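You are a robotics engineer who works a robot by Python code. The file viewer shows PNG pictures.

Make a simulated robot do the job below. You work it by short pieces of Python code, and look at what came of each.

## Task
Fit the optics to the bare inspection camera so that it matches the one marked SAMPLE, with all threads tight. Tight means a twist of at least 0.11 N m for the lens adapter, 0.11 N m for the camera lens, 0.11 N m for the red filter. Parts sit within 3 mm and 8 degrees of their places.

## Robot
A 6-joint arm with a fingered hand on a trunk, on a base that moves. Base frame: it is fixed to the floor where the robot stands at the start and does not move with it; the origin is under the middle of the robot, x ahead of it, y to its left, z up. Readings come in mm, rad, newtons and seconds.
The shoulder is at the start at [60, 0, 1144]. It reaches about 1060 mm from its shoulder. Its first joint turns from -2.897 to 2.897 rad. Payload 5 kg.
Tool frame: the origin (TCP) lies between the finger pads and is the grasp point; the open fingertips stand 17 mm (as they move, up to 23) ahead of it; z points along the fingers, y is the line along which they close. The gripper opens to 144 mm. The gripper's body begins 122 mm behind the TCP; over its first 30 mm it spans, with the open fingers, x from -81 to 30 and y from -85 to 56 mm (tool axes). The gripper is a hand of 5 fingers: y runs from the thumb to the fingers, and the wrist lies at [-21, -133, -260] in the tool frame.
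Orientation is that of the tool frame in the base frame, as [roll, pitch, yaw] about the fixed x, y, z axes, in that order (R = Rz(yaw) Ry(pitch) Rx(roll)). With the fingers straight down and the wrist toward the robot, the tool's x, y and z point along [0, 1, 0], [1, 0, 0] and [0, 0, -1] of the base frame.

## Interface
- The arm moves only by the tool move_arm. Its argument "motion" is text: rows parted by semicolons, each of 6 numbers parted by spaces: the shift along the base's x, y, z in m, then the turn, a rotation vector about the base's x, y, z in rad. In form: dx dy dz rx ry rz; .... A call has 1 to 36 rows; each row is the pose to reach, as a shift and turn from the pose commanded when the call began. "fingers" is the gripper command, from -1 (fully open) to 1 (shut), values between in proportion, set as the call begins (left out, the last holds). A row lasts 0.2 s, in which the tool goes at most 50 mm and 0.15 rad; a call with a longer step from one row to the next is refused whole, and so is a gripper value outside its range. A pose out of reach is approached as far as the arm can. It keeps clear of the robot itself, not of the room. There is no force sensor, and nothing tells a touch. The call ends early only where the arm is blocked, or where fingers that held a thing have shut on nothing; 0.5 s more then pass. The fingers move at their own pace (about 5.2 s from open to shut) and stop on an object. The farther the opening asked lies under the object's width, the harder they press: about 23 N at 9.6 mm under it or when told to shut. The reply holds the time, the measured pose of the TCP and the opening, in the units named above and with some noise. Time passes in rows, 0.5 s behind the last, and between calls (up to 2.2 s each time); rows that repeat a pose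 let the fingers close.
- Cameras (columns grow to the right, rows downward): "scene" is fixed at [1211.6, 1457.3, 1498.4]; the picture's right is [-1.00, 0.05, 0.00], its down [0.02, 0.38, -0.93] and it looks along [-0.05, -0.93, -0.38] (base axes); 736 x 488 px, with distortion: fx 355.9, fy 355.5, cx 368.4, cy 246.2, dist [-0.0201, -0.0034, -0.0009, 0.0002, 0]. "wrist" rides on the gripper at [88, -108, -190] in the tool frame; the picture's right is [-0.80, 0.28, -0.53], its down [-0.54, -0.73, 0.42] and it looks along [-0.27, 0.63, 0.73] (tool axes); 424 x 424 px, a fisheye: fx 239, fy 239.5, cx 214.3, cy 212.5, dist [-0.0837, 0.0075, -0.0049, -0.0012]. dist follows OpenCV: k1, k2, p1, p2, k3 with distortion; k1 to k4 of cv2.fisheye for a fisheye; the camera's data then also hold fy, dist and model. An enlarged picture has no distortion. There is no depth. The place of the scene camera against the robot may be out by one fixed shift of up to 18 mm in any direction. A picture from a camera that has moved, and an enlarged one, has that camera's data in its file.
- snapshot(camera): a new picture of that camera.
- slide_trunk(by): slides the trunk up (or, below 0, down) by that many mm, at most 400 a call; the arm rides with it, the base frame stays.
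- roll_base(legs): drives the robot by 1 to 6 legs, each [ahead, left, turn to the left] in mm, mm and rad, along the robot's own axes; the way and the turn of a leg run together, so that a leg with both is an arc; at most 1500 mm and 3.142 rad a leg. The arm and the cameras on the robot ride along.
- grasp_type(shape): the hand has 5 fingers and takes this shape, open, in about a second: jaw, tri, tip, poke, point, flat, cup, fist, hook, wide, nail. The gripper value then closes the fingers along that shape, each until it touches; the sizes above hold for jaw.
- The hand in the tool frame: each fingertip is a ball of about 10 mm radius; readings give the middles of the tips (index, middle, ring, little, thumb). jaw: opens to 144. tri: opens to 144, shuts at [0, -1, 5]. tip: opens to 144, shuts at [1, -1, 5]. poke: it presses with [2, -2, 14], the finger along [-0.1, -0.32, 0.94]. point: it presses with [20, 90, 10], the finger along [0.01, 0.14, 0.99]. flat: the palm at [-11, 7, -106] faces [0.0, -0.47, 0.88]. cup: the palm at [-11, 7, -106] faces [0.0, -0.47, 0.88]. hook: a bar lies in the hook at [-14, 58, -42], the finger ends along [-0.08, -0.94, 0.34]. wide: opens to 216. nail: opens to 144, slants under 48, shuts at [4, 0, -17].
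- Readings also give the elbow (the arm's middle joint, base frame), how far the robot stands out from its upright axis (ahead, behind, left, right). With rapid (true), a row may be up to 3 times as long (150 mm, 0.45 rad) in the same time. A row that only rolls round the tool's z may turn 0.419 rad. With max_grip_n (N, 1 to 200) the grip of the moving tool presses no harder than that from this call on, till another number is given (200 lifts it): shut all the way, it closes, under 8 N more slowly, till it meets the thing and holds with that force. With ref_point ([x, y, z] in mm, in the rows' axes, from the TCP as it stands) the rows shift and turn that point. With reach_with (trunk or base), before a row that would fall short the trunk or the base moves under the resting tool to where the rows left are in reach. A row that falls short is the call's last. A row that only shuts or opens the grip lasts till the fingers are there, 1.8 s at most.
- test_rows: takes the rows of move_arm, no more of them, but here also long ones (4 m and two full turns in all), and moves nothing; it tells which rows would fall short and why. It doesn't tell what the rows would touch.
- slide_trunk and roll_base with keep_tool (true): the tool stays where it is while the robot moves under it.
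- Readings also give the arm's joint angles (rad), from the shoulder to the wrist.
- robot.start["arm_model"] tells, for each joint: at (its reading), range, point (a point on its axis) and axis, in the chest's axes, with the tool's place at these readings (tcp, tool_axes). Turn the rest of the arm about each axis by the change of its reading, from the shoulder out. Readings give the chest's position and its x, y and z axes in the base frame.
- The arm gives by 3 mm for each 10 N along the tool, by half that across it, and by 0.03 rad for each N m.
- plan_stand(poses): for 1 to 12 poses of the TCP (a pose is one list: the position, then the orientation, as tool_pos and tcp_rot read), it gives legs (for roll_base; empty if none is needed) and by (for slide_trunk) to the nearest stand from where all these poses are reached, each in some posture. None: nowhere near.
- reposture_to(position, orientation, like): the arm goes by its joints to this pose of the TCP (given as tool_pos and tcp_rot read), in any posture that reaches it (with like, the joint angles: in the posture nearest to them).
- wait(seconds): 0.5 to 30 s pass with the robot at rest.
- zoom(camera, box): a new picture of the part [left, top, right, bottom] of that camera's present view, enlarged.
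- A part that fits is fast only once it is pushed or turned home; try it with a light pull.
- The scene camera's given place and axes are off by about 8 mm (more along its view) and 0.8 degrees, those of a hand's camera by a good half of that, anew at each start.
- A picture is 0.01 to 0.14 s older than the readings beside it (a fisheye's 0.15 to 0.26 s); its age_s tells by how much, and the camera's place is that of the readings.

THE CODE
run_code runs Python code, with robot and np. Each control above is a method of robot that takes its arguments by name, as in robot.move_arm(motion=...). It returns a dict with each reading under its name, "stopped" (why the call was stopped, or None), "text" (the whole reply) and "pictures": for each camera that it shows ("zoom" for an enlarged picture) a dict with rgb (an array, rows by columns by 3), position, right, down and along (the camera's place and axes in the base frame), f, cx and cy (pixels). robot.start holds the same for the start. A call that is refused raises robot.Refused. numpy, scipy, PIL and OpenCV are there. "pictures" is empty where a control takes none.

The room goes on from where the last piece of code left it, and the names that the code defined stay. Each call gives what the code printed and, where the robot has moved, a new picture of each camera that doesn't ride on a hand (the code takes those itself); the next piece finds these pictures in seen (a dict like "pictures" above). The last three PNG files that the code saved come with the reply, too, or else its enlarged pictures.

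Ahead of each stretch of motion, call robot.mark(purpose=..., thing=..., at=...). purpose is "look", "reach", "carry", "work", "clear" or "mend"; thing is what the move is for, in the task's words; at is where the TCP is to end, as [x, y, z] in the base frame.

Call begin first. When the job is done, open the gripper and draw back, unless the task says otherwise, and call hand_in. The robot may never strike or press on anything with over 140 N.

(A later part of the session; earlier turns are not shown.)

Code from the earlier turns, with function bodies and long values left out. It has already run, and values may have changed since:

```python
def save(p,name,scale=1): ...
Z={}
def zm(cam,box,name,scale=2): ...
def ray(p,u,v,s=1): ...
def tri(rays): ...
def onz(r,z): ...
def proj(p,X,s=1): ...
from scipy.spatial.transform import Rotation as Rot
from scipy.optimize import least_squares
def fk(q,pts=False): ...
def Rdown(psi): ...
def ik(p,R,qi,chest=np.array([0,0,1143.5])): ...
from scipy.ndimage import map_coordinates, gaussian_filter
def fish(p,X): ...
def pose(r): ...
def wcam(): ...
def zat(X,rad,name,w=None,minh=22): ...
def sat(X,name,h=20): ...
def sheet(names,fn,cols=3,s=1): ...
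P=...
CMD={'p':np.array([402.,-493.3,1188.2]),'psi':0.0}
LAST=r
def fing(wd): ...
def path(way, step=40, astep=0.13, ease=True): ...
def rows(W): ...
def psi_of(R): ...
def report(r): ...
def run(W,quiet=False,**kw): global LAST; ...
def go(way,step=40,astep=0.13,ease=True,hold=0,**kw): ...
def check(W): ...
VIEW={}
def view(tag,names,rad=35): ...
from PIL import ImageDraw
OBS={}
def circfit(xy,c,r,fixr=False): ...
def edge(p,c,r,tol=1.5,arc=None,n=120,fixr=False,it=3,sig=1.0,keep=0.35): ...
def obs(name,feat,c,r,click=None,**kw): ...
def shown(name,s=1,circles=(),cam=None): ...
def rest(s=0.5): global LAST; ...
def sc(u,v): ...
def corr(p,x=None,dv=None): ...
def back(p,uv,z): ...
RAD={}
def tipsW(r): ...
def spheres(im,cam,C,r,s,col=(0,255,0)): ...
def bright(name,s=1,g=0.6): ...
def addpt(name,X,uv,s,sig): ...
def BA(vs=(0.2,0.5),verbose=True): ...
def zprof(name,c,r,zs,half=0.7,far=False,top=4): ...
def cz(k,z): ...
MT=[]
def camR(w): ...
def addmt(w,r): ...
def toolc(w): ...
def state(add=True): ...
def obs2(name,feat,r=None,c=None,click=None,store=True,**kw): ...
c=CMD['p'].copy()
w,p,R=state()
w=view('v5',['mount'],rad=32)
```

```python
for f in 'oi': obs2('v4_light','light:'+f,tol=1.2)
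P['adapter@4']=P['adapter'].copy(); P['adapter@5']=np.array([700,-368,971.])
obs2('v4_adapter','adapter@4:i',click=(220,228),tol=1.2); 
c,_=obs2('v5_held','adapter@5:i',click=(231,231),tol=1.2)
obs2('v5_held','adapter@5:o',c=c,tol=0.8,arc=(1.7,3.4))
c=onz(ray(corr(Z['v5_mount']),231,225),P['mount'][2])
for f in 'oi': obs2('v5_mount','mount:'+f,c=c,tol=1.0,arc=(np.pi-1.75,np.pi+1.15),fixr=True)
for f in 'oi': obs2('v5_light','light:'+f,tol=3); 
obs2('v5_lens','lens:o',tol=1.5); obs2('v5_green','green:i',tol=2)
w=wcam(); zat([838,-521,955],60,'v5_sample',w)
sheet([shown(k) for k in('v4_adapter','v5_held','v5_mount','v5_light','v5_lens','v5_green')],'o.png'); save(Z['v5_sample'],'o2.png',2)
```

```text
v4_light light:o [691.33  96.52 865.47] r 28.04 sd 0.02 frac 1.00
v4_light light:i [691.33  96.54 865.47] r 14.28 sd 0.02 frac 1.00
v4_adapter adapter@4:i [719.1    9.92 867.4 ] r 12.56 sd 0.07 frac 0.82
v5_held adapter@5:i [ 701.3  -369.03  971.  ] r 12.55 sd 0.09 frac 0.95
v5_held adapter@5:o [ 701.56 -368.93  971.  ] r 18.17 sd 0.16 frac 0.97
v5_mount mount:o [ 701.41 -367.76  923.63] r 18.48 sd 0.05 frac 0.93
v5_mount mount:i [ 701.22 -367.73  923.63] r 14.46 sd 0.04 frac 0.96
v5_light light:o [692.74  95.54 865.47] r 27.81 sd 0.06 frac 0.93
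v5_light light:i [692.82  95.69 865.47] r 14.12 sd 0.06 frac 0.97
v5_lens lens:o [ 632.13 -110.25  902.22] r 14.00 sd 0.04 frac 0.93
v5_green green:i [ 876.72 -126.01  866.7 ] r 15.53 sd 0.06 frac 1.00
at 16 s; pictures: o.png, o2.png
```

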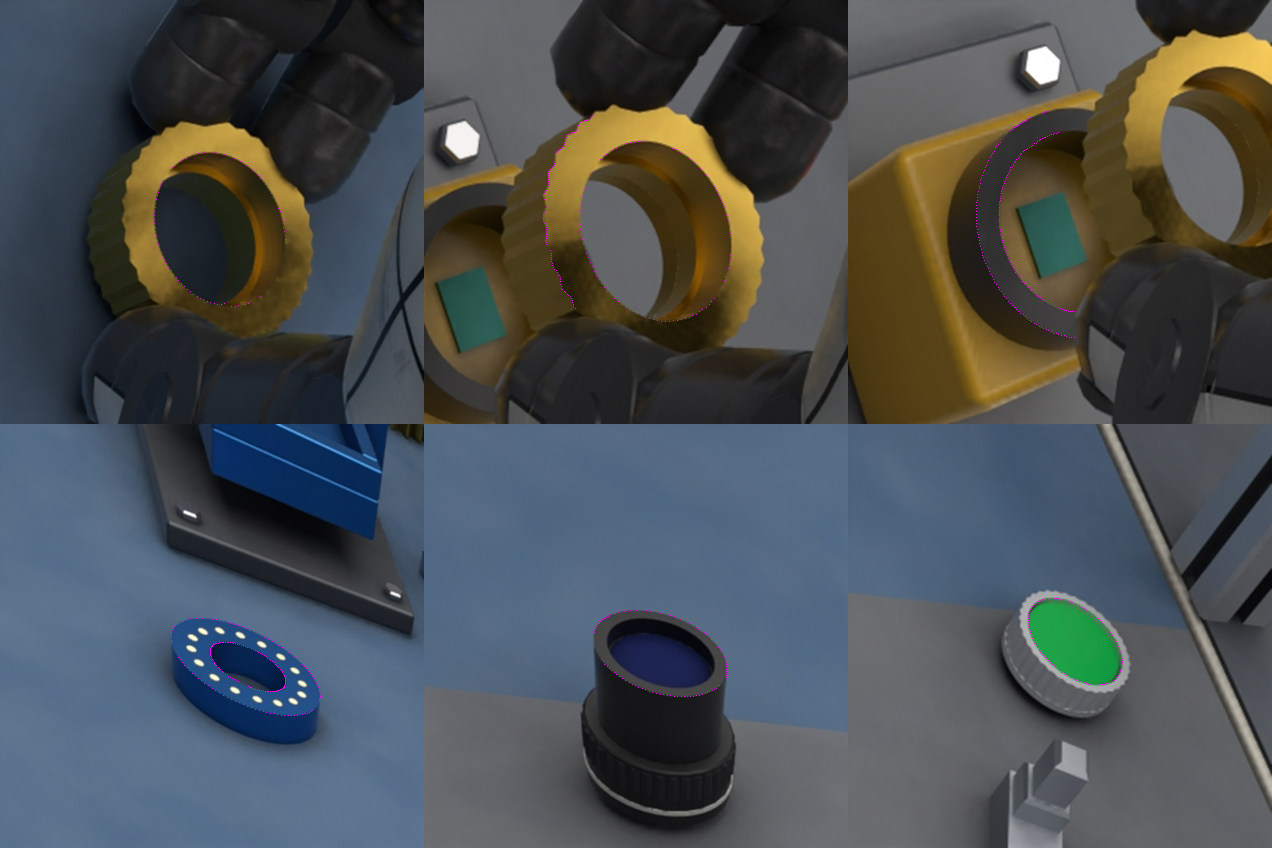

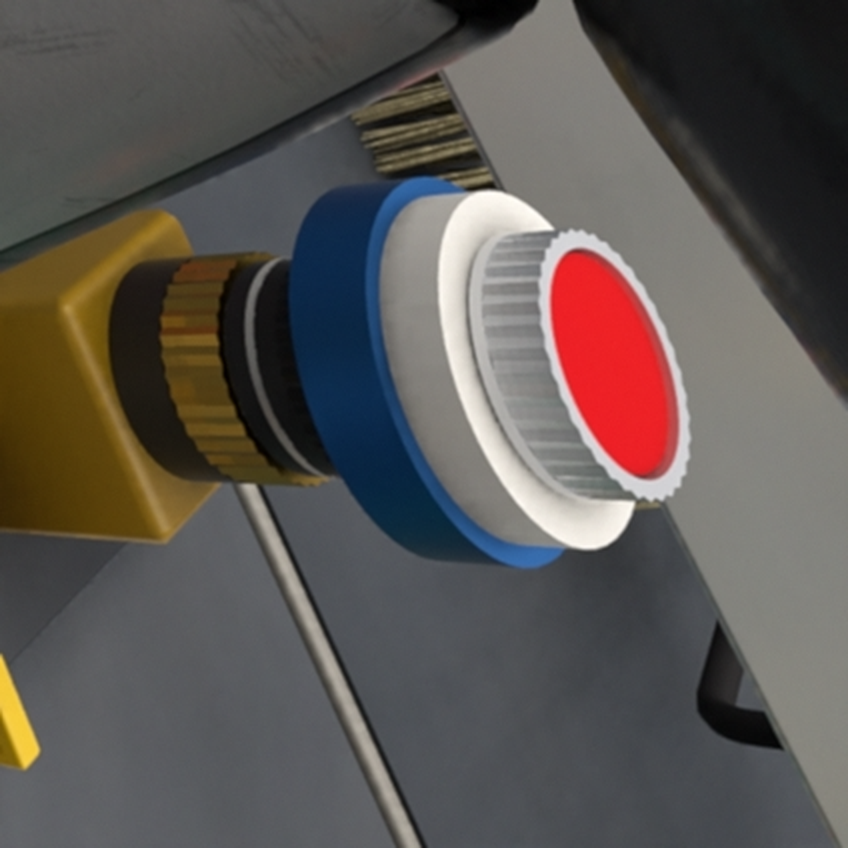

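```python
obs2('v4_adapter','adapter@4:i',c=[719.1,9.92,867.4],tol=0.5,arc=(-1.2,3.2),keep=0.2)
obs2('v5_held','adapter@5:i',c=[701.3,-369.03,971],tol=0.5,arc=(-1.9,2.6),keep=0.2)
print(tri([ray(corr(Z['v5_sample']),616,365,2),ray(corr(Z['b1']),585,277,2)]))
P['sample']=tri([ray(corr(Z['v5_sample']),616,365,2),ray(corr(Z['b1']),585,277,2)])[0]
BA(vs=(0.7,1.5),verbose=False)
def fit5(name,feats,c0,freer=False):
    p=corr(Z[name])
    def fun(x):
        n=np.array([x[3],x[4],1.]); n/=np.linalg.norm(n); out=[]
        for f,dz,wt in feats:
            uv=OBS[name,f]; r=RAD[f.split(':')[0].split('@')[0]+':'+f.split(':')[1]]; C=x[:3]+n*dz
            d=p['along']+np.outer((uv[:,0]-p['cx'])/p['f'],p['right'])+np.outer((uv[:,1]-p['cy'])/p['f'],p['down'])
            X=p['position']+d*(((C-p['position'])@n)/(d@n))[:,None]
            out.append((np.linalg.norm(X-C,axis=1)-r)*wt)
        return np.concatenate(out)
    s=least_squares(fun,np.r_[c0,0,0],loss='soft_l1',f_scale=0.05); print(name,s.x[:3].round(2),'tilt',s.x[3:].round(4).tolist(),'rms %.3f'%np.sqrt((s.fun**2).mean())); return s.x
fit5('v4_adapter',[('adapter@4:i',0,1)],P['adapter@4']); fit5('v5_held',[('adapter@5:i',0,1)],P['adapter@5']); fit5('v5_mount',[('mount:i',0,1),('mount:o',0,1)],P['mount'])
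fit5('v4_light',[('light:i',0,1),('light:o',0,1)],P['light']);fit5('v3_adapter',[('adapter:i',0,1)],P['adapter'])
zs=np.arange(905,1000,0.1)
for n in ('v5_sample','b1'):
    for rr in (18.4,25,28): zprof(n,P['sample'],rr,zs,half=0.9,top=9)
```

```text
v4_adapter adapter@4:i [719.09   9.93 867.4 ] r 12.56 sd 0.04 frac 0.83
v5_held adapter@5:i [ 701.23 -369.02  971.  ] r 12.59 sd 0.08 frac 0.92
(array([ 839.239, -520.954,  992.18 ]), [1.1, 1.1])
cost 171.1 wrist [-0.71 -1.33  8.97  0.13 -5.76  0.85] +- [0.57 0.59 0.68 1.13 1.02 1.31]
scene [ -7.08  -9.64  -0.07  -9.15  -6.7  -16.06] [2.72 2.12 3.46 1.26 1.5  1.46]
adapter [719.93  10.76 867.53] [0.46 0.47 0.55]
adapter@4 [719.26   9.55 867.24] [0.67 0.48 0.88]
adapter@5 [ 701.02 -369.05  969.78] [0.73 0.65 0.69]
green [ 875.52 -125.72  866.91] [0.64 0.6  0.62]
lens [ 630.88 -110.64  902.22] [0.49 0.48 0.55]
light [691.34  95.68 865.62] [0.46 0.48 0.57]
mount [ 700.25 -367.76  923.62] [0.72 0.65 0.62]
white [766.1  523.26 861.43] [0.82 0.95 0.63]
{'adapter:o': 18.19, 'adapter:i': 12.53, 'lens:o': 14.01, 'lens:i': 11.25, 'light:o': 27.91, 'light:i': 14.19, 'mount:o': 18.44, 'mount:i': 14.5, 'green:i': 15.53, 'white:o': 25.11, 'white:i': 14.02}
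v0 [0.86 0.13 0.78 0.94 0.09 0.33]
v1 [ 0.23 -0.08 -0.72 -1.3  -0.69 -1.86]
v2b [-0.21  0.03 -1.03 -1.77  0.64 -0.4 ]
v3 [0.24 0.17 1.03 0.55 0.42 0.93]
v4 [ 0.51 -0.42 -0.46 -0.08 -0.27 -0.4 ]
v5 [-1.09 -0.38 -0.31  0.97 -0.83  0.12]
v4_adapter [717.6    9.97 869.23] tilt [0.0149, 0.005] rms 0.018
v5_held [ 700.04 -368.93  972.51] tilt [0.0201, -0.0125] rms 0.018
v5_mount [ 701.95 -367.53  921.68] tilt [0.0333, -0.0151] rms 0.041
v4_light [690.69  96.12 866.16] tilt [0.0004, 0.0015] rms 0.021
v3_adapter [719.3   10.29 867.2 ] tilt [0.0017, 0.0031] rms 0.055
v5_sample r 18.4 [(910.5, 2.7), (934.9, 3.2), (940.2, 3.8), (942.2, 3.4), (966.6, 3.2), (976.8, 4.4), (980.6, 2.8), (993.0, 3.4), (994.5, 6.9)]
v5_sample r 25 [(916.6, 2.6), (940.2, 3.0), (945.5, 3.2), (968.9, 2.4), (971.0, 2.6), (981.1, 3.4), (984.9, 3.0), (996.8, 2.7), (998.4, 4.3)]
v5_sample r 28 [(919.2, 2.1), (942.5, 2.4), (947.8, 2.7), (949.7, 1.8), (956.6, 1.9), (972.9, 3.2), (982.9, 4.1), (986.8, 2.3), (998.5, 2.0)]
b1 r 18.4 [(909.3, 3.4), (921.2, 2.5), (933.5, 3.9), (939.0, 4.4), (941.3, 4.4), (964.0, 2.6), (974.2, 3.2), (991.5, 4.2), (993.8, 6.1)]
b1 r 25 [(915.3, 2.0), (939.2, 2.3), (944.7, 2.6), (947.0, 1.7), (966.6, 2.2), (969.4, 2.8), (979.5, 3.9), (996.4, 2.3), (998.7, 2.9)]
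b1 r 28 [(918.1, 1.7), (929.7, 1.3), (941.8, 1.9), (947.2, 2.2), (955.0, 1.3), (969.2, 2.5), (972.0, 2.4), (982.0, 3.3), (998.5, 1.6)]
at 16 s; pictures: none, as the robot has not moved
```

```python
def blob(name,feat,c=None,click=None,r=3.6,tol=1.6,store=True,verbose=True):
    p=corr(Z[name]); o=feat.split(':')[0]; c=np.array(P[o] if c is None else c,float)
    if click is not None: c=onz(ray(p,*click),c[2])
    g=np.arange(-10,10.01,0.1); X=np.stack([*np.meshgrid(c[0]+g,c[1]+g),np.full((len(g),len(g)),c[2])],-1); uv=proj(p,X)
    I=map_coordinates(p['rgb'].min(2).astype(float),[uv[...,1],uv[...,0]],order=1,cval=0)
    hi=np.percentile(I[60:141,60:141],85); lo=np.median(I); m=I>(0.6*hi+0.4*lo)
    from scipy.ndimage import label
    L,n=label(m); 
    if n==0: return None
    k=np.bincount(L[70:131,70:131].ravel(),minlength=n+1)[1:].argmax()+1; m=L==k
    c2=X[m].mean(0); rr=np.sqrt(m.sum()*0.01/np.pi); ev=np.linalg.eigvalsh(np.cov(X[m][:,:2].T)); ecc=np.sqrt(ev[1]/ev[0])
    ok=ecc<1.06 and abs(rr-r)<0.35
    if verbose: print(name,feat,c2.round(2),'r %.2f ecc %.3f'%(rr,ecc),ok)
    an=np.linspace(0,2*np.pi,36,endpoint=False)
    if ok and store: OBS[name,feat]=proj(p,c2+r*np.stack([np.cos(an),np.sin(an),0*an],1))
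    return c2 if ok else None
b0={'A':(38,298),'B':(144,196),'C':(196,415),'D':(289,308)}
w=wcam()
zb=tri([ray(corr(Z['v0_mount']),144,196),ray(corr(Z['v5_mount']),191,67)]); print(zb)
for k,cl in b0.items(): P['bolt@'+k]=onz(ray(corr(Z['v0_mount']),*cl),zb[0][2])
Z['v0_a3']=Z['a3']; Z['v0_b1']=Z['b1']
for k in 'ABD': blob('v0_mount','bolt@%s:o'%k)
blob('v0_a3','bolt@C:o')
for k in 'BC': blob('v1_mount','bolt@%s:o'%k)
for k in 'ABC': zat(P['bolt@'+k],20,'v5_bolt'+k,w); blob('v5_bolt'+k,'bolt@%s:o'%k)
P['gear2']=onz(ray(corr(Z['a1']),79,362),P['gear'][2]-8); zat(P['gear2'],25,'v5_gear2',w)
zat(P['gear']+[7,3,-8],25,'v5_gear',w)
sheet(['v5_bolt'+k for k in 'ABC']+['v5_gear2','v5_gear'],'o.png')
```

```text
(array([ 742.98 , -335.347,  859.369]), [0.4, 0.4])
v0_mount bolt@A:o [ 673.24 -329.64  859.37] r 3.81 ecc 1.017 True
v0_mount bolt@B:o [ 743.92 -335.54  859.37] r 3.81 ecc 1.003 True
v0_mount bolt@D:o [ 738.12 -406.21  859.37] r 3.79 ecc 1.013 True
v0_a3 bolt@C:o [ 667.48 -400.19  859.37] r 3.92 ecc 1.014 True
v1_mount bolt@B:o [ 744.87 -336.28  859.37] r 3.86 ecc 1.009 True
v1_mount bolt@C:o [ 668.   -401.62  859.37] r 3.89 ecc 1.015 True
v5_boltA bolt@A:o [ 672.37 -328.88  859.37] r 3.90 ecc 1.008 True
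v5_boltB bolt@B:o [ 743.96 -334.81  859.37] r 3.91 ecc 1.001 True
v5_boltC bolt@C:o [ 666.44 -400.53  859.37] r 3.91 ecc 1.002 True
at 16 s; pictures: o.png
```

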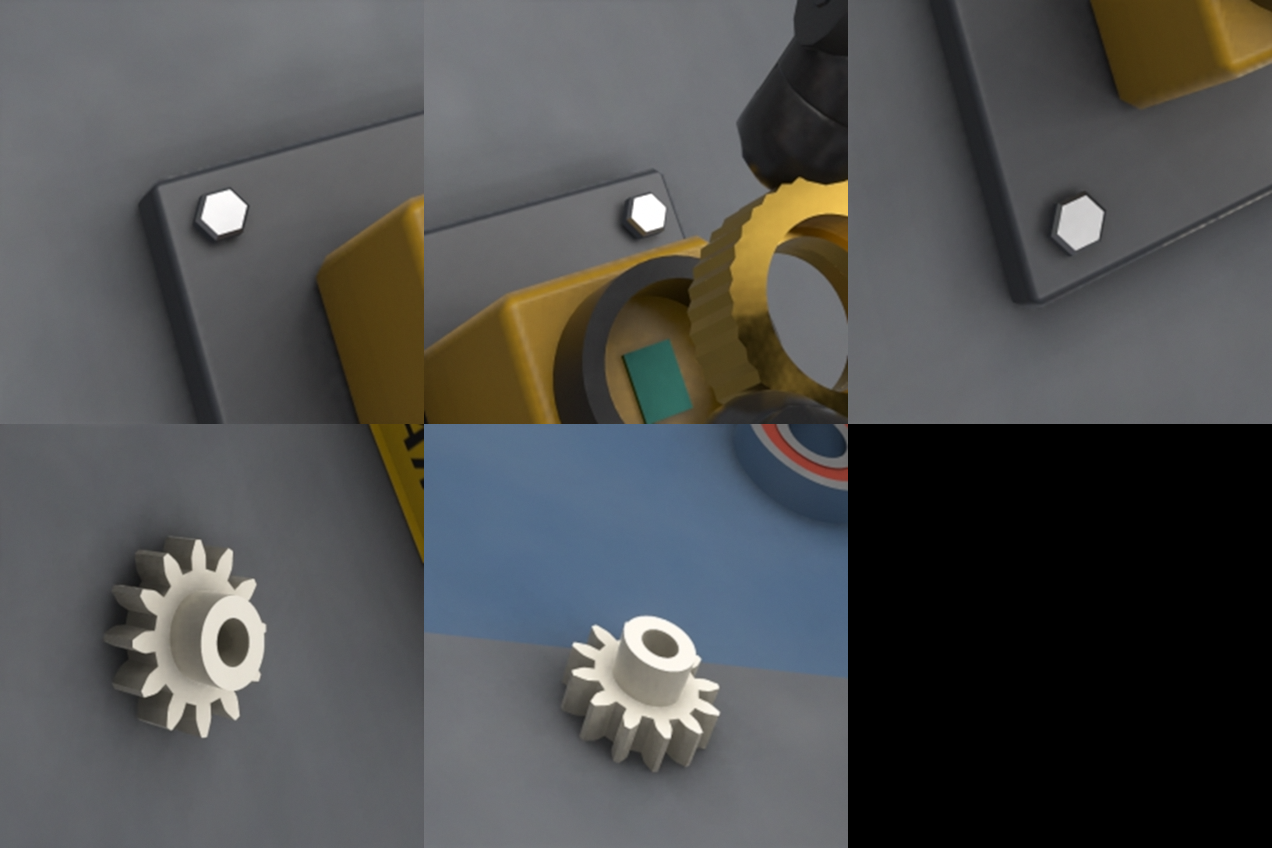

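```python
Z['v0_a1']=Z['a1']
P['gear2']=tri([ray(corr(Z['a1']),79,362),ray(corr(Z['v5_gear2']),233,218)])[0]
P['gear']=tri([ray(corr(Z['s1']),269,236,1.4),ray(corr(Z['v5_gear']),234,219)])[0]; print(P['gear'],P['gear2'])
obs2('v5_gear2','gear2:i',r=4.1,click=(233,218),tol=1); obs2('v0_a1','gear2:i',r=4.1,click=(79,362),tol=1); obs2('v5_gear','gear:i',r=4.1,click=(234,219),tol=1); obs2('s1','gear:i',r=4.1,click=sc(269,236),tol=1.2,keep=0.6)
Z['v0_b2']=Z['b2']; obs2('v0_b2','gear:i',r=4.1,click=(373.8,285.3),tol=1.5,keep=0.6)
obs2('v5_sample','sample:o',r=18.3,click=(307,183),tol=1.2); obs2('v0_sample','sample:o',r=18.3,tol=2)
del OBS['v4_adapter','adapter@4:i']; H5={k:OBS.pop(('v5_held','adapter@5:'+k)) for k in 'io'}
BA(vs=(0.7,1.5),verbose=False)
print(np.mean([P['bolt@'+k] for k in 'ABCD'],0))
sheet([shown(k) for k in('v5_sample','v0_sample','v5_gear2','v0_a1','v5_gear','v0_b2')],'o.png')
```

```text
[ 732.838 -108.796  875.597] [ 719.611 -500.791  871.653]
v5_gear2 gear2:i [ 720.21 -501.4   871.65] r 4.12 sd 0.02 frac 1.00
v0_a1 gear2:i [ 719.34 -500.77  871.65] r 3.83 sd 0.03 frac 1.00
v5_gear gear:i [ 733.5  -108.87  875.6 ] r 4.04 sd 0.02 frac 1.00
s1 gear:i [ 732.48 -108.89  875.6 ] r 3.88 sd 0.14 frac 1.00
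v0_b2 gear:i [ 731.17 -109.93  875.6 ] r 3.35 sd 0.05 frac 1.00
v5_sample sample:o [ 841.23 -520.25  992.18] r 18.40 sd 0.16 frac 0.99
v0_sample sample:o [ 838.21 -520.19  992.18] r 18.34 sd 0.11 frac 0.88
cost 226.0 wrist [-0.73 -1.41  8.92 -0.12 -5.97  0.99] +- [0.57 0.59 0.68 1.12 1.02 1.3 ]
scene [ -8.68 -10.84  -1.07 -10.18  -5.93 -17.03] [2.62 1.93 3.25 1.11 1.46 1.34]
adapter [719.86  10.8  867.49] [0.46 0.47 0.55]
bolt@A [ 668.43 -330.01  867.62] [0.69 0.62 0.64]
bolt@B [ 737.94 -335.81  867.76] [0.72 0.64 0.63]
bolt@C [ 662.54 -399.59  867.88] [0.76 0.68 0.64]
bolt@D [ 728.43 -405.45  872.14] [6.16 0.7  7.21]
gear [ 732.6  -108.72  875.54] [0.51 0.5  0.56]
gear2 [ 716.65 -499.22  876.17] [0.89 0.79 0.69]
green [ 875.47 -125.66  866.77] [0.63 0.59 0.61]
lens [ 630.78 -110.58  902.25] [0.49 0.48 0.55]
light [691.26  95.71 865.63] [0.46 0.48 0.57]
mount [ 700.27 -367.7   923.38] [0.72 0.65 0.6 ]
sample [ 838.67 -519.51  992.87] [0.99 0.85 0.67]
white [766.02 523.18 861.51] [0.81 0.94 0.63]
{'adapter:o': 18.2, 'adapter:i': 12.51, 'lens:o': 14.01, 'lens:i': 11.24, 'light:o': 27.91, 'light:i': 14.19, 'mount:o': 18.44, 'mount:i': 14.5, 'green:i': 15.53, 'white:o': 25.11, 'white:i': 14.02, 'bolt:o': 3.51, 'gear2:i': 3.97, 'gear:i': 3.83, 'sample:o': 18.29}
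v0 [0.87 0.15 0.83 0.86 0.24 0.24]
v1 [ 0.31 -0.09 -0.85 -1.22 -0.71 -1.82]
v2b [-0.23 -0.01 -1.1  -1.63  0.42 -0.34]
v3 [0.22 0.13 0.98 0.72 0.29 1.  ]
v4 [ 0.52 -0.41 -0.45 -0.21 -0.18 -0.4 ]
v5 [-1.07 -0.33 -0.25  0.91 -0.61  0.06]
[ 699.336 -367.714  868.85 ]
at 16 s; pictures: o.png
```

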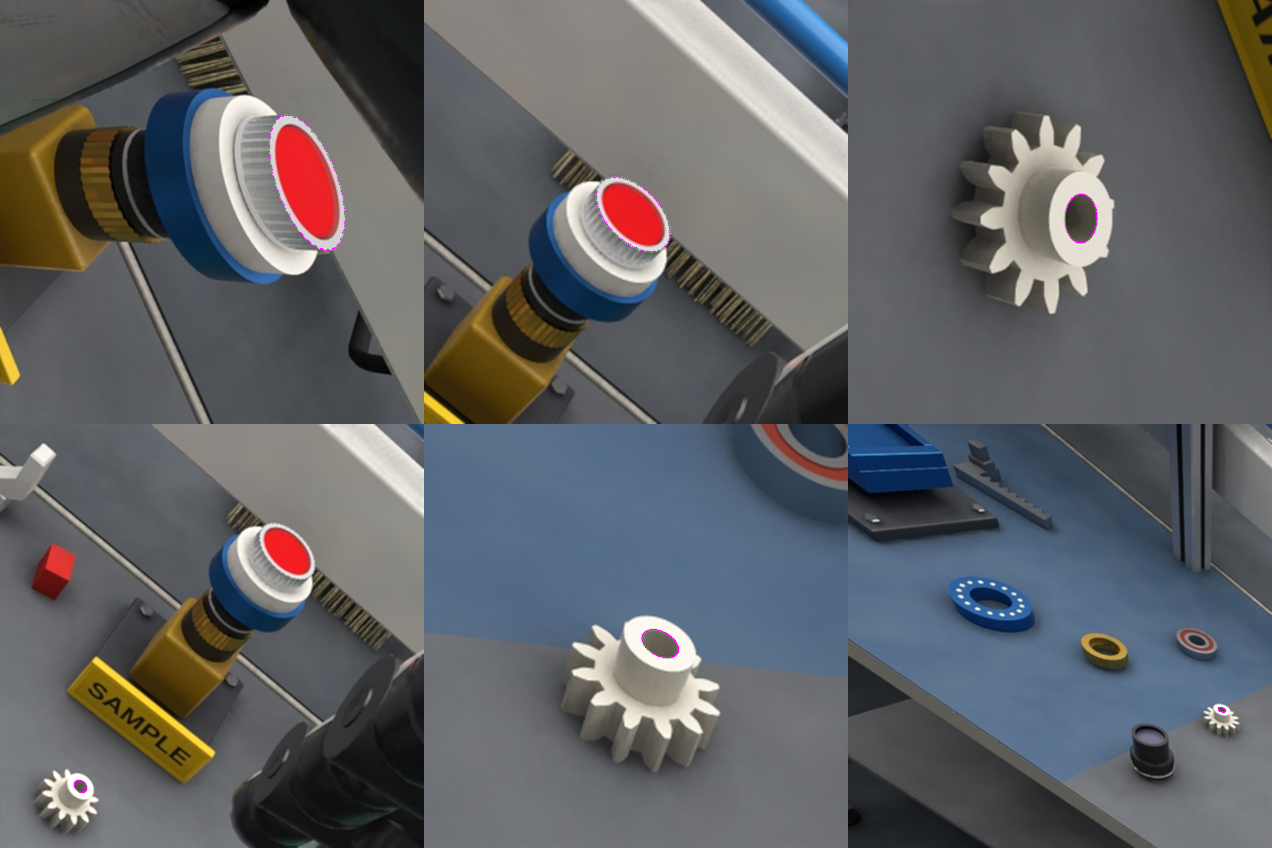

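```python
P['bolt@D']=P['bolt@B']+P['bolt@C']-P['bolt@A']; P['bolt@D'][2]=867.75
DV={}
def cm(name): return corr(Z[name],None,DV.get(name.split('_')[0]) if Z[name]['cam']=='wrist' else None)
LM={'bolt@A':None,'bolt@B':None,'bolt@C':None,'bolt@D':None,'gear':'i','gear2':'i','green':'i','sample':'o','lens':'o','light':'o'}
def locate(tag,names=None,verbose=False):
    w=wcam(); w['cam']='wrist'; VIEW[tag]=(w,{k:v for k,v in LAST.items() if k!='pictures'},dict(CMD)); addmt(w,LAST)
    got=[]
    for k,f in LM.items():
        if names and k not in names: continue
        d=P[k]-w['position']
        if d@w['along']/np.linalg.norm(d)<0.6 or np.linalg.norm(d)>650: continue
        n=tag+'_'+k; zat(P[k],{'sample':40,'light':45,'lens':35}.get(k,25),n,w)
        try:
            if f is None:
                c=blob(n,k+':o',r=3.78,store=False,verbose=verbose)
            else:
                r0=RAD[k+':'+f]; c,r,uv,sd,fr=edge(corr(Z[n]),P[k],r0,tol=1.8 if r0<10 or k in('lens','sample','green') else 3)
                if verbose: print(k,c,r,sd,fr)
                if fr<0.85 or abs(r-r0)>0.35 or sd>(0.2 if k=='sample' else 0.1): c=None
        except Exception as e: c=None
        if c is not None and np.linalg.norm(c-P[k])<5: got.append((k,n,proj(corr(Z[n]),c)))
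    def fun(dv):
        out=[dv[:3]/0.8,dv[3:]/1.5]
        for k,n,uv in got:
            p=corr(Z[n],None,dv); out.append((proj(p,P[k])-uv)/p['f']*((P[k]-p['position'])@p['along'])/(0.06 if k[:4]=='bolt' else 0.15))
        return np.concatenate(out)
    s=least_squares(fun,np.zeros(6),loss='soft_l1',f_scale=2); DV[tag]=dv=s.x
    p,R=toolc(w); dR=Rot.from_rotvec(dv[3:]/1000).as_matrix(); p=w['position']+dv[:3]+dR@(p-w['position']); R=dR@R
    print('locate',tag,[g[0] for g in got],'cost %.1f'%s.cost,'dv',dv.round(2)); print('   true tool',p.round(2),'err',(p-CMD['p']).round(2),'dpsi %.4f'%((psi_of(R)-CMD['psi']+np.pi)%(2*np.pi)-np.pi),'tilt',R[:2,2].round(4).tolist())
    return w,p,R
_corr0=corr
def meas(name,c,r,click=None,**kw):
    p=cm(name); c=np.array(c,float)
    if click is not None: c=onz(ray(p,*click),c[2])
    c,r_,uv,sd,fr=edge(p,c,r,**kw); TMP[name,r]=uv
    o=p['position']; cs=o+(c-o)*r/r_
    print(name,'at z',c.round(2),'r %.3f sd %.2f frac %.2f'%(r_,sd,fr),'by size',cs.round(2)); return c,cs
TMP={}
def fit5(name,feats,c0):
    p=cm(name)
    def fun(x):
        n=np.array([x[3],x[4],1.]); n/=np.linalg.norm(n); out=[]
        for r,dz,wt in feats:
            uv=TMP[name,r]; C=x[:3]+n*dz
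            d=p['along']+np.outer((uv[:,0]-p['cx'])/p['f'],p['right'])+np.outer((uv[:,1]-p['cy'])/p['f'],p['down'])
            X=p['position']+d*(((C-p['position'])@n)/(d@n))[:,None]
            out.append((np.linalg.norm(X-C,axis=1)-r)*wt)
        return np.concatenate(out)
    s=least_squares(fun,np.r_[c0,0,0],loss='soft_l1',f_scale=0.05); print(name,'5dof',s.x[:3].round(2),'tilt',s.x[3:].round(4).tolist(),'rms %.3f'%np.sqrt((s.fun**2).mean())); return s.x
def showt(name,s=1.4,g=0.8,circles=()):
    im=bright(name,s,g); d=ImageDraw.Draw(im)
    for (n,f),uv in TMP.items():
        if n==name:
            for u,v in (uv+0.5)*s-0.5: d.rectangle((u-.4,v-.4,u+.6,v+.6),fill=(255,0,255))
    for c,r in circles:
        an=np.linspace(0,2*np.pi,70); X=np.array(c)+np.stack([r*np.cos(an),r*np.sin(an),0*an],1)
        for u,v in proj(cm(name),X,s): d.rectangle((u-0.4,v-0.4,u+0.6,v+0.6),fill=(0,255,0))
    return im
w,p,R=locate('w5',verbose=True)
zat(p+[0,0,-3],32,'w5_held',w); c,cs=meas('w5_held',[700.2,-369.2,971.4],12.55,tol=0.6,arc=(-1.9,2.6)); x=fit5('w5_held',[(12.55,0,1)],c)
zat(P['mount'],32,'w5_mount',w); meas('w5_mount',P['mount'],18.5,tol=0.6,arc=(np.pi-1.75,np.pi+1.15),fixr=True); meas('w5_mount',P['mount'],14.5,tol=0.6,arc=(np.pi-1.75,np.pi+1.15))
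n=np.r_[x[3:],1]
showt('sv5',3,0.8,[(c,18.3),(c-11.8*n,18.3),(P['mount'],18.5)]).crop((900,450,1500,1050)).save('o.png')
```

```text
w5_bolt@A bolt@A:o [ 669.37 -329.93  867.62] r 3.79 ecc 1.004 True
w5_bolt@B bolt@B:o [ 738.91 -335.74  867.76] r 3.78 ecc 1.003 True
w5_bolt@C bolt@C:o [ 663.52 -399.57  867.88] r 3.80 ecc 1.002 True
w5_bolt@D bolt@D:o [ 729.56 -400.3   867.75] r 6.59 ecc 1.877 False
gear [ 733.457 -108.777  875.54 ] 4.009667052718989 0.018369850551513456 1.0
gear2 [ 717.733 -499.378  876.171] 4.058881978423315 0.022269208257572035 1.0
green [ 876.226 -125.721  866.769] 15.527743165890966 0.05467707603216711 1.0
sample [ 840.082 -519.782  992.869] 18.337911011030993 0.16236686378315765 0.9916666666666667
lens [ 631.731 -110.471  902.249] 13.989867913500214 0.03797272988580325 0.925
light [692.01   95.36  865.631] 27.806131785577747 0.051886299647505345 0.9166666666666666
locate w5 ['bolt@A', 'bolt@B', 'bolt@C', 'gear', 'gear2', 'green', 'sample', 'lens', 'light'] cost 1.9 dv [-0.89 -0.33 -0.23  0.97 -0.05  0.07]
   true tool [ 700.3  -368.71  972.24] err [ 0.3  -0.71  0.24] dpsi 0.0023 tilt [-0.0007, 0.0027]
w5_held at z [ 699.66 -369.01  971.4 ] r 12.521 sd 0.08 frac 0.91 by size [ 699.96 -369.01  970.97]
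w5_held 5dof [ 699.27 -369.04  972.03] tilt [0.0193, -0.0146] rms 0.022
w5_mount at z [ 700.4  -367.7   923.38] r 18.500 sd 0.05 frac 0.94 by size [ 700.4  -367.7   923.38]
w5_mount at z [ 700.2  -367.67  923.38] r 14.481 sd 0.04 frac 0.97 by size [ 700.37 -367.67  923.07]
at 16 s; pictures: o.png
```

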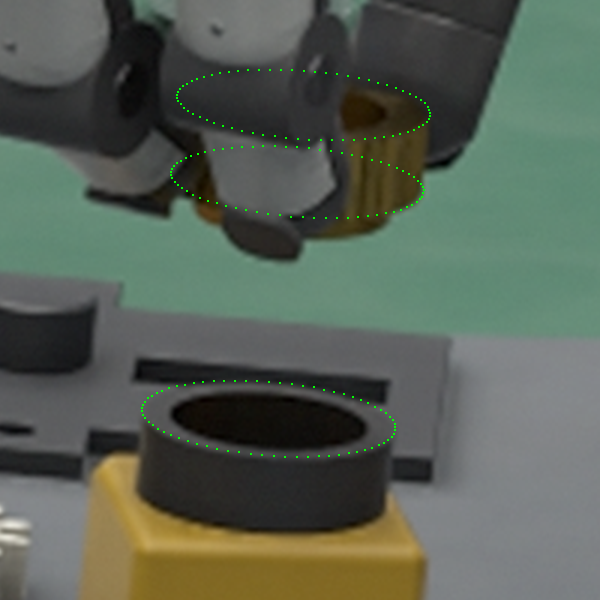

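```python
AX0=P['mount'][:2].copy()
r=go([(CMD['p']+[0.9,1.08,-30],0.7)],step=12,hold=2)
w,p,R=locate('w6')
zat(p+[0,0,-8],36,'w6_held',w); c,cs=meas('w6_held',np.r_[AX0,p[2]-0.85],12.55,tol=0.9,arc=(-1.9,2.6)); x=fit5('w6_held',[(12.55,0,1)],c); n=np.r_[x[3:],1]
print('spigot',c-15.7*n-P['mount'])
sat(P['mount']+[-10,0,20],'sv6',h=20)
sheet([showt('w6_held',1.4,0.8,[(P['mount']-[0,0,12],18.5)]),showt('sv6',3,0.8).crop((900,450,1500,1050))],'o.png')
```

```text
t 17.0 pos [ 701.1 -366.4  943.1] err [0.2 0.5 1.1] psi 0.703 (cmd 0.700) tilt [-0.     0.001] w 27.5 stopped None
   tips [[12.6, 21.6, 5.9], [-12.2, 21.3, 4.5], [1.0, -27.8, 3.8]] q [0.703, 1.019, 0.0, 0.869, 0.269, 1.447, -2.054] chest [2.2, -0.7, 1142.9]
locate w6 ['bolt@A', 'bolt@B', 'bolt@C', 'gear', 'gear2', 'green', 'lens', 'light'] cost 0.9 dv [-0.25  0.    0.14  0.9  -0.52  0.73]
   true tool [ 701.68 -365.97  942.73] err [0.78 0.95 0.73] dpsi 0.0029 tilt [-0.0009, 0.0034]
w6_held at z [ 701.09 -366.22  941.88] r 12.470 sd 0.11 frac 0.89 by size [ 701.93 -366.22  940.7 ]
w6_held 5dof [ 700.93 -366.28  942.24] tilt [0.0276, -0.0171] rms 0.024
spigot [0.394 1.75  2.806]
at 17 s; pictures: scene, o.png
```

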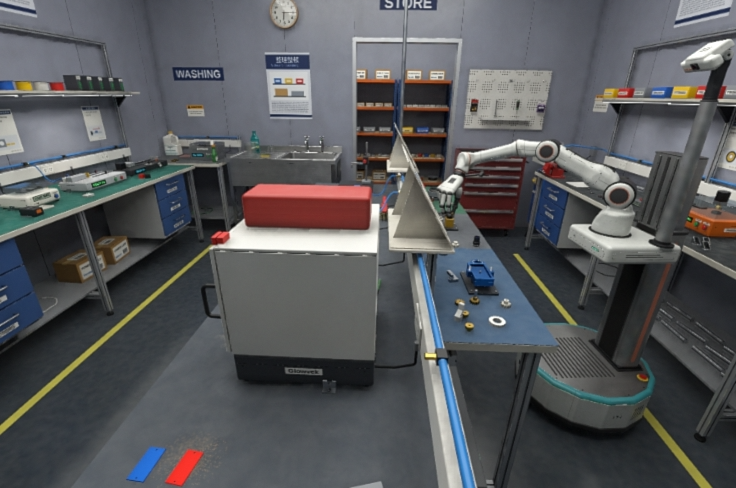

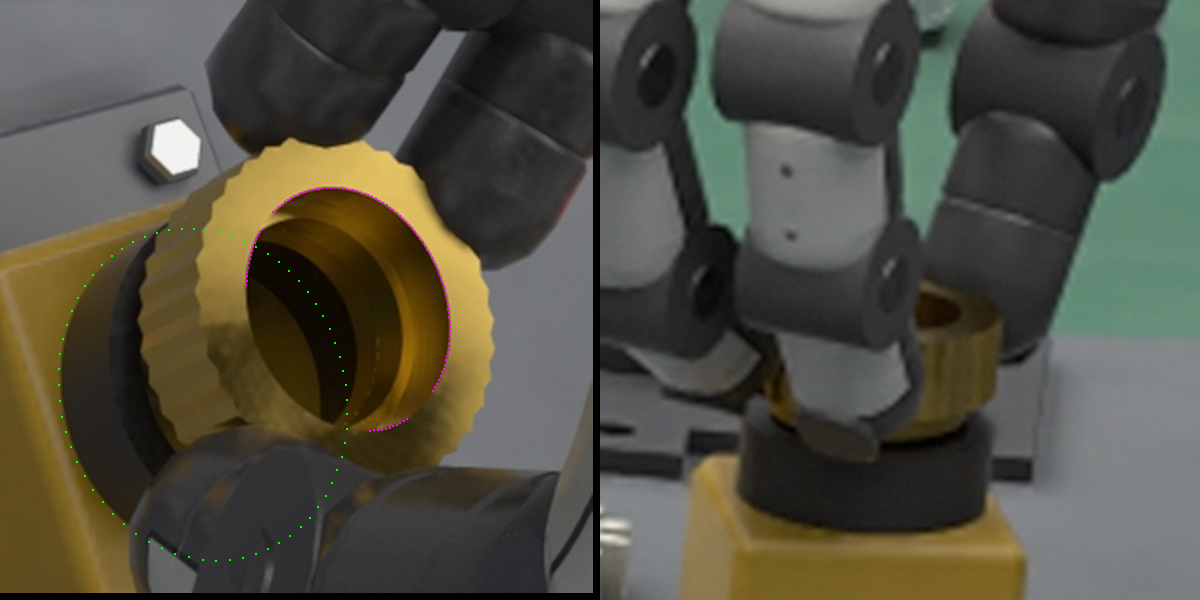

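```python
def chk_adapter(tag,arc=(-1.9,2.6)):
    w,p,R=locate(tag); a=CMD['psi']-0.7
    zat(p+[0,0,-8],36,tag+'_held',w); c,cs=meas(tag+'_held',p+R@HOFF,12.55,tol=0.9,arc=(arc[0]+a,arc[1]+a)); x=fit5(tag+'_held',[(12.55,0,1)],c); n=np.r_[x[3:],1]
    print('spigot',(c-15.7*n-P['mount']).round(2),'in hand',(R.T@(c-p)).round(2))
    sat(P['mount']+[-10,0,20],'s'+tag,h=20)
    sheet([showt(tag+'_held',1.4,0.8),showt('s'+tag,3,0.8).crop((900,450,1500,1050))],'o.png'); return p,R,c
HOFF=R.T@(c-p); print(HOFF)
r=go([(CMD['p']+[-0.35,-1.4,-1.8],0.7)],hold=2)
p,R,c=chk_adapter('w7')
```

```text
[ 0.191 -0.609  0.85 ]
t 17.7 pos [ 701.4 -366.7  940.6] err [0.9 1.6 0.4] psi 0.703 (cmd 0.700) tilt [-0.002  0.003] w 27.5 stopped None
   tips [[12.6, 21.6, 5.9], [-12.2, 21.3, 4.5], [1.0, -27.8, 3.8]] q [0.705, 1.026, 0.0, 0.862, 0.269, 1.449, -2.056] chest [2.2, -0.7, 1142.9]
locate w7 ['bolt@A', 'bolt@B', 'bolt@C', 'gear2', 'light'] cost 2.6 dv [ 0.74  0.37  1.24  0.95 -1.42  0.03]
   true tool [ 701.84 -367.1   941.48] err [1.29 1.22 1.28] dpsi 0.0029 tilt [-0.0003, 0.003]
w7_held at z [ 701.15 -367.53  940.63] r 12.490 sd 0.10 frac 0.90 by size [ 701.78 -367.53  939.74]
w7_held 5dof [ 700.83 -367.59  941.2 ] tilt [0.0254, -0.0172] rms 0.024
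spigot [0.49 0.44 1.55] in hand [ 0.12 -0.79  0.85]
at 18 s; pictures: scene, o.png
```

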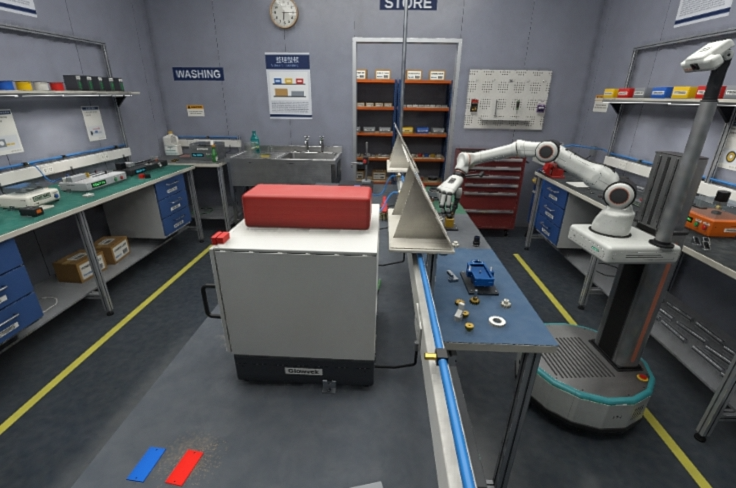

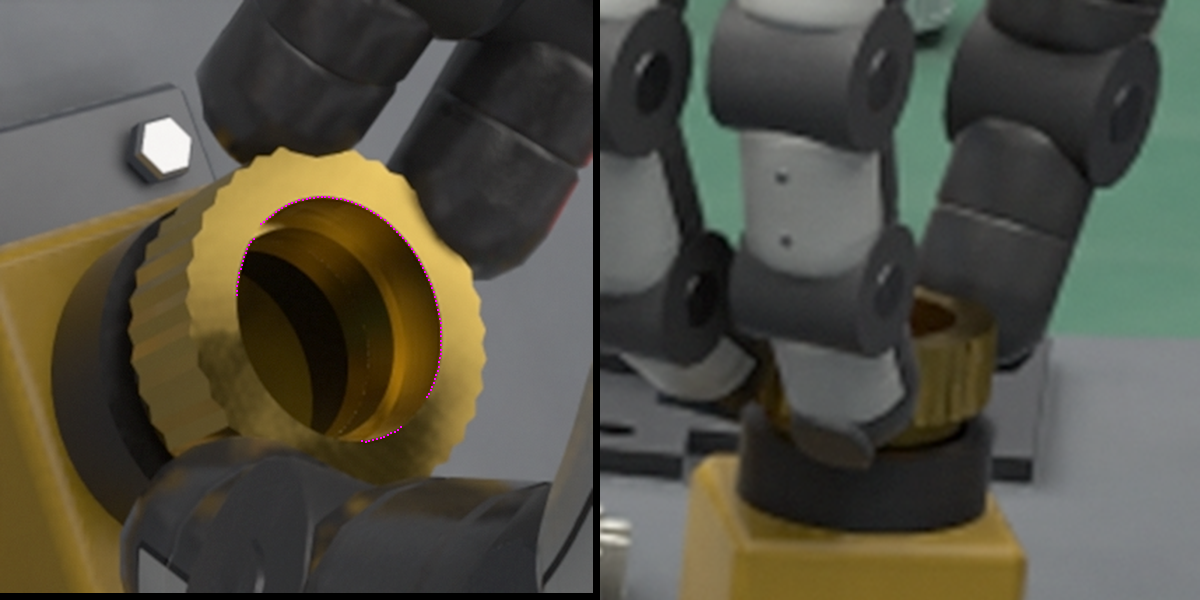

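```python
c0=CMD['p'].copy()
r=run(np.array([np.r_[c0+[-0.55,-0.5,-0.8],0.7],np.r_[c0+[-0.55,-0.5,-2.2],0.7],np.r_[c0+[-0.55,-0.5,-3.8],0.7],np.r_[c0+[-0.55,-0.5,-3.8],0.7],np.r_[c0+[-0.55,-0.5,-3.8],0.7]]))
p,R,c=chk_adapter('w8')
```

```text
t 18.8 pos [ 700.6 -369.4  938.5] err [ 0.6 -0.6  2.1] psi 0.703 (cmd 0.700) tilt [0.001 0.002] w 27.3 stopped None
   tips [[13.8, 21.2, 6.3], [-12.2, 21.3, 4.5], [1.0, -27.8, 3.8]] q [0.707, 1.026, 0.0, 0.869, 0.274, 1.442, -2.059] chest [2.0, -0.6, 1142.9]
locate w8 ['bolt@A', 'bolt@B', 'bolt@C', 'gear', 'gear2', 'lens', 'light'] cost 2.7 dv [-0.27 -0.99  0.88  0.48 -1.4  -0.2 ]
   true tool [ 700.64 -367.96  939.2 ] err [0.64 0.86 2.8 ] dpsi 0.0026 tilt [0.001, 0.0025]
w8_held at z [ 699.92 -367.67  938.35] r 12.523 sd 0.05 frac 0.90 by size [ 700.2  -367.67  937.95]
w8_held 5dof [ 699.85 -367.69  938.46] tilt [0.0067, -0.0068] rms 0.039
spigot [-0.46  0.14 -0.73] in hand [ 0.69 -0.37  0.85]
at 19 s; pictures: scene, o.png
```

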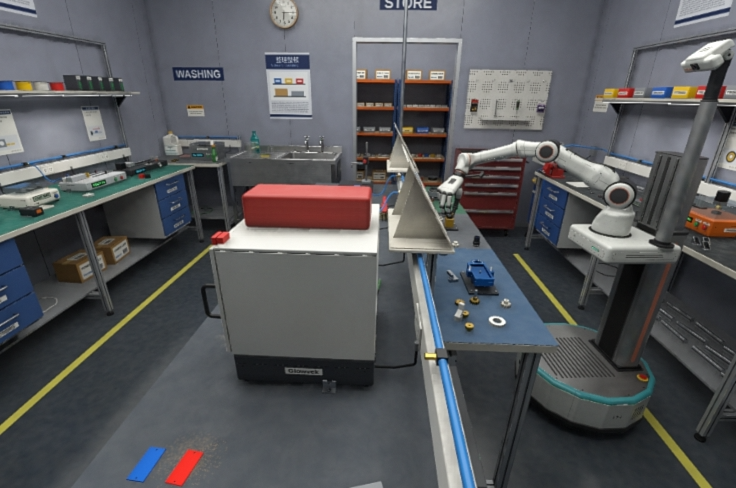

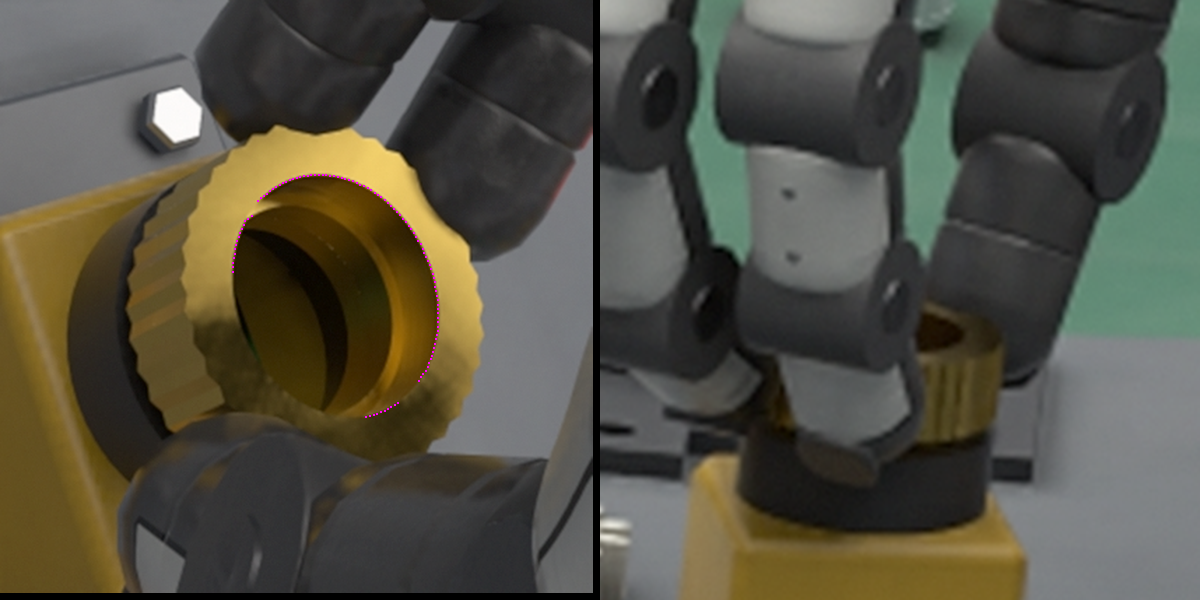

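```python
ERR=np.array([0.6,0.5])
def screwW(psi1,dz,off,astep=0.14):
    p0=CMD['p'].copy(); a0=CMD['psi']; n=int(np.ceil(abs(psi1-a0)/astep)); wv=np.r_[0.5,np.ones(max(n-1,0)),0.5]; s=np.cumsum(wv)/wv.sum()
    ideal=lambda a: AX0-ERR-(Rdown(a)@np.r_[off,0])[:2]
    d0=p0[:2]-ideal(a0)
    return np.array([np.r_[ideal(a0+(psi1-a0)*t)+d0*max(0,1-abs(psi1-a0)*t/0.8),p0[2]+dz*t,a0+(psi1-a0)*t] for t in s])
W=screwW(-2.1,-0.5,[0.4,-0.4]); print(robot.test_rows(motion=rows(W))['text'])
robot.mark(purpose='work',thing='lens adapter',at=W[-1,:3].round(0).tolist())
r=run(np.vstack([W,W[-1:]]))
p,R,c=chk_adapter('w9'); save(VIEW['w9'][0],'w.png',2)
```

```text
every row is in reach
fingertips at the last pose, as now bent (base frame): [[699.0, -394.0, 931.0], [678.0, -381.0, 932.0], [673.0, -344.0, 1030.0], [657.0, -335.0, 1037.0], [714.0, -344.0, 933.0]]
t 23.4 pos [ 700.  -368.3  938.9] err [0.9 0.  3. ] psi -2.100 (cmd -2.100) tilt [ 0.004 -0.007] w 27.1 stopped None
   tips [[13.8, 21.2, 6.3], [-12.2, 21.3, 4.5], [0.8, -27.1, 3.5]] q [0.337, 1.038, 0.0, 0.848, -1.168, 1.712, 1.396] chest [2.4, -0.3, 1142.9]
locate w9 ['bolt@B', 'bolt@D', 'gear2'] cost 47.5 dv [-3.03  3.01  0.26  2.65  1.52 28.78]
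   true tool [ 700.   -367.38  938.66] err [0.88 0.96 2.76] dpsi 0.0294 tilt [0.0024, -0.0051]
w9_held at z [ 700.29 -367.47  937.81] r 12.530 sd 0.05 frac 0.97 by size [ 700.09 -367.55  937.52]
w9_held 5dof [ 700.27 -367.47  937.81] tilt [-0.0053, 0.0007] rms 0.051
spigot [ 0.11  0.21 -1.27] in hand [ 0.3  -0.06  0.85]
at 23 s; pictures: scene, o.png, w.png
```

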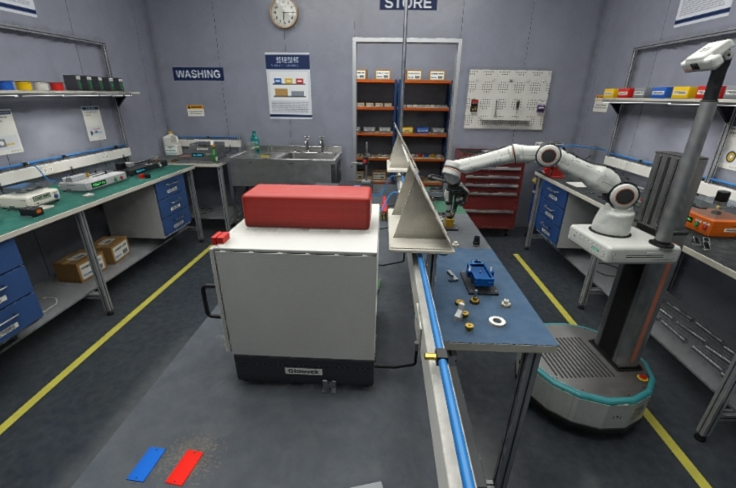

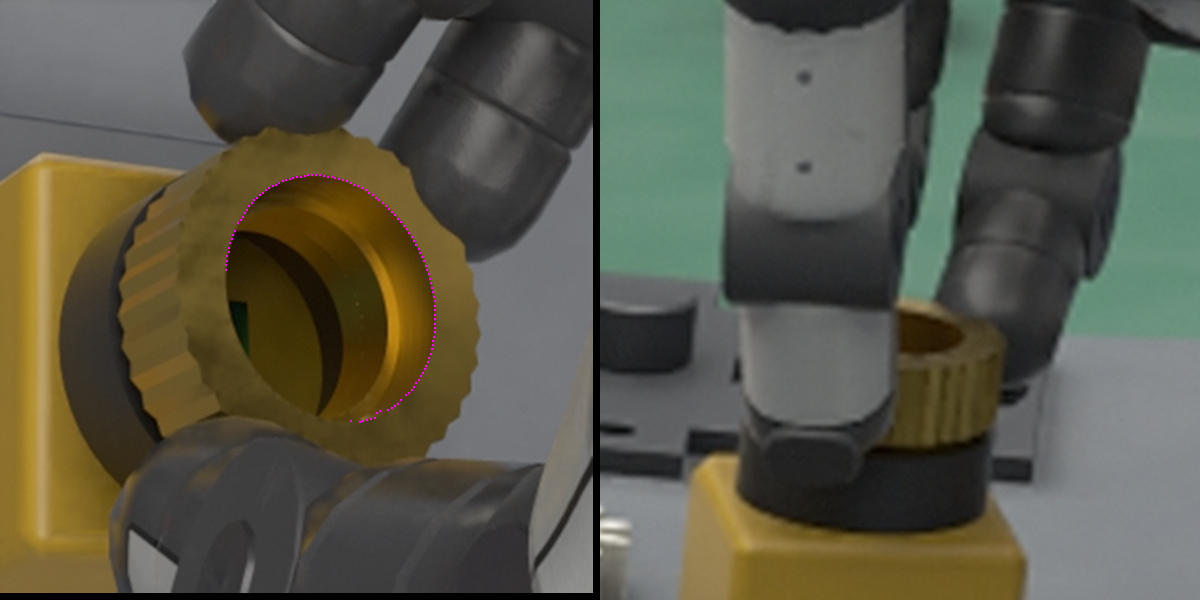

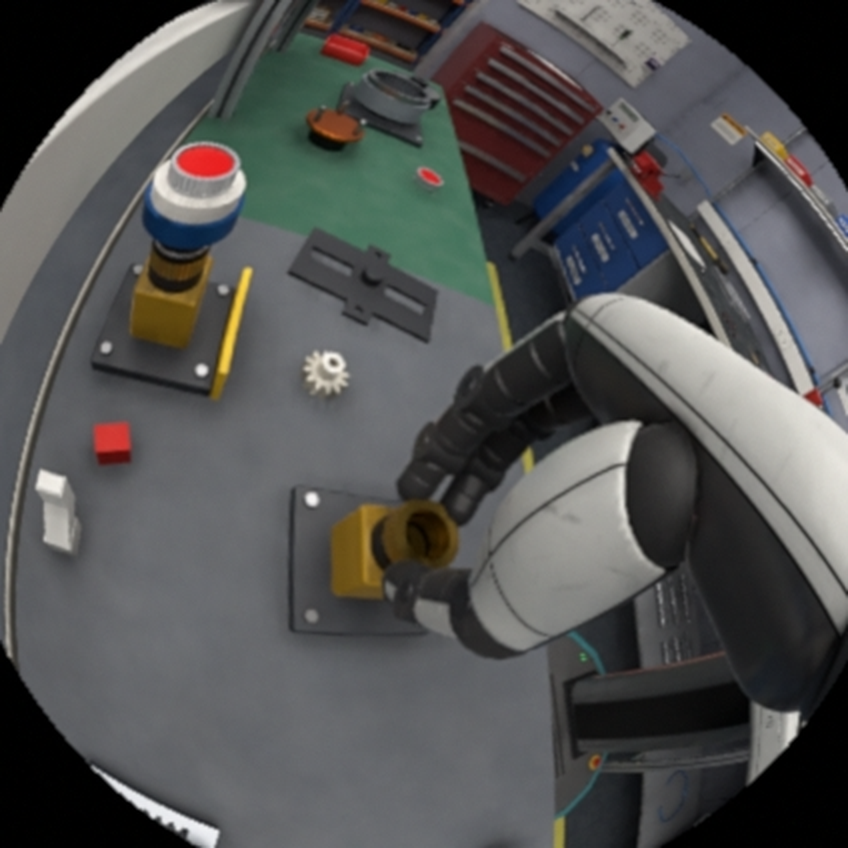

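```python
def holdrows(n): return np.array([np.r_[CMD['p'],CMD['psi']]]*n)
r=run(holdrows(1),fingers=fing(43))
p,R,c=chk_adapter('w10'); 
w=VIEW['w10'][0]
P['red']=onz(ray(corr(Z['s2']),419,219,1.4),866.8); print(P['red']); zat(P['red'],40,'w10_red',w)
sheet(['w10_red','w10_sample'],'o2.png',s=1.4)
```

```text
t 24.9 pos [ 698.3 -369.   937.4] err [-0.8 -0.7  1.5] psi -2.101 (cmd -2.100) tilt [ 0.    -0.002] w 44.0 stopped None
   tips [[12.5, 31.6, 6.0], [-11.9, 31.6, 5.9], [-0.6, -33.5, 4.0]] q [0.337, 1.044, 0.0, 0.843, -1.166, 1.719, 1.388] chest [1.3, 0.2, 1143.8]
locate w10 ['bolt@B', 'bolt@D', 'gear2', 'sample'] cost 9.3 dv [ 0.03  0.77 -0.52 -0.07  5.23 -1.11]
   true tool [ 699.79 -365.89  937.6 ] err [0.67 2.45 1.7 ] dpsi 0.0000 tilt [-0.0064, -0.0027]
w10_held at z [ 700.77 -365.36  936.75] r 12.523 sd 0.20 frac 0.26 by size [ 700.5  -365.46  936.35]
w10_held 5dof [ 694.36 -368.55  927.84] tilt [0.0429, -0.1415] rms 0.205
spigot [-0.17  4.56 -2.33] in hand [ 0.58 -0.95  0.85]
[ 581.43  -824.948  866.8  ]
at 25 s; pictures: scene, o.png, o2.png
```

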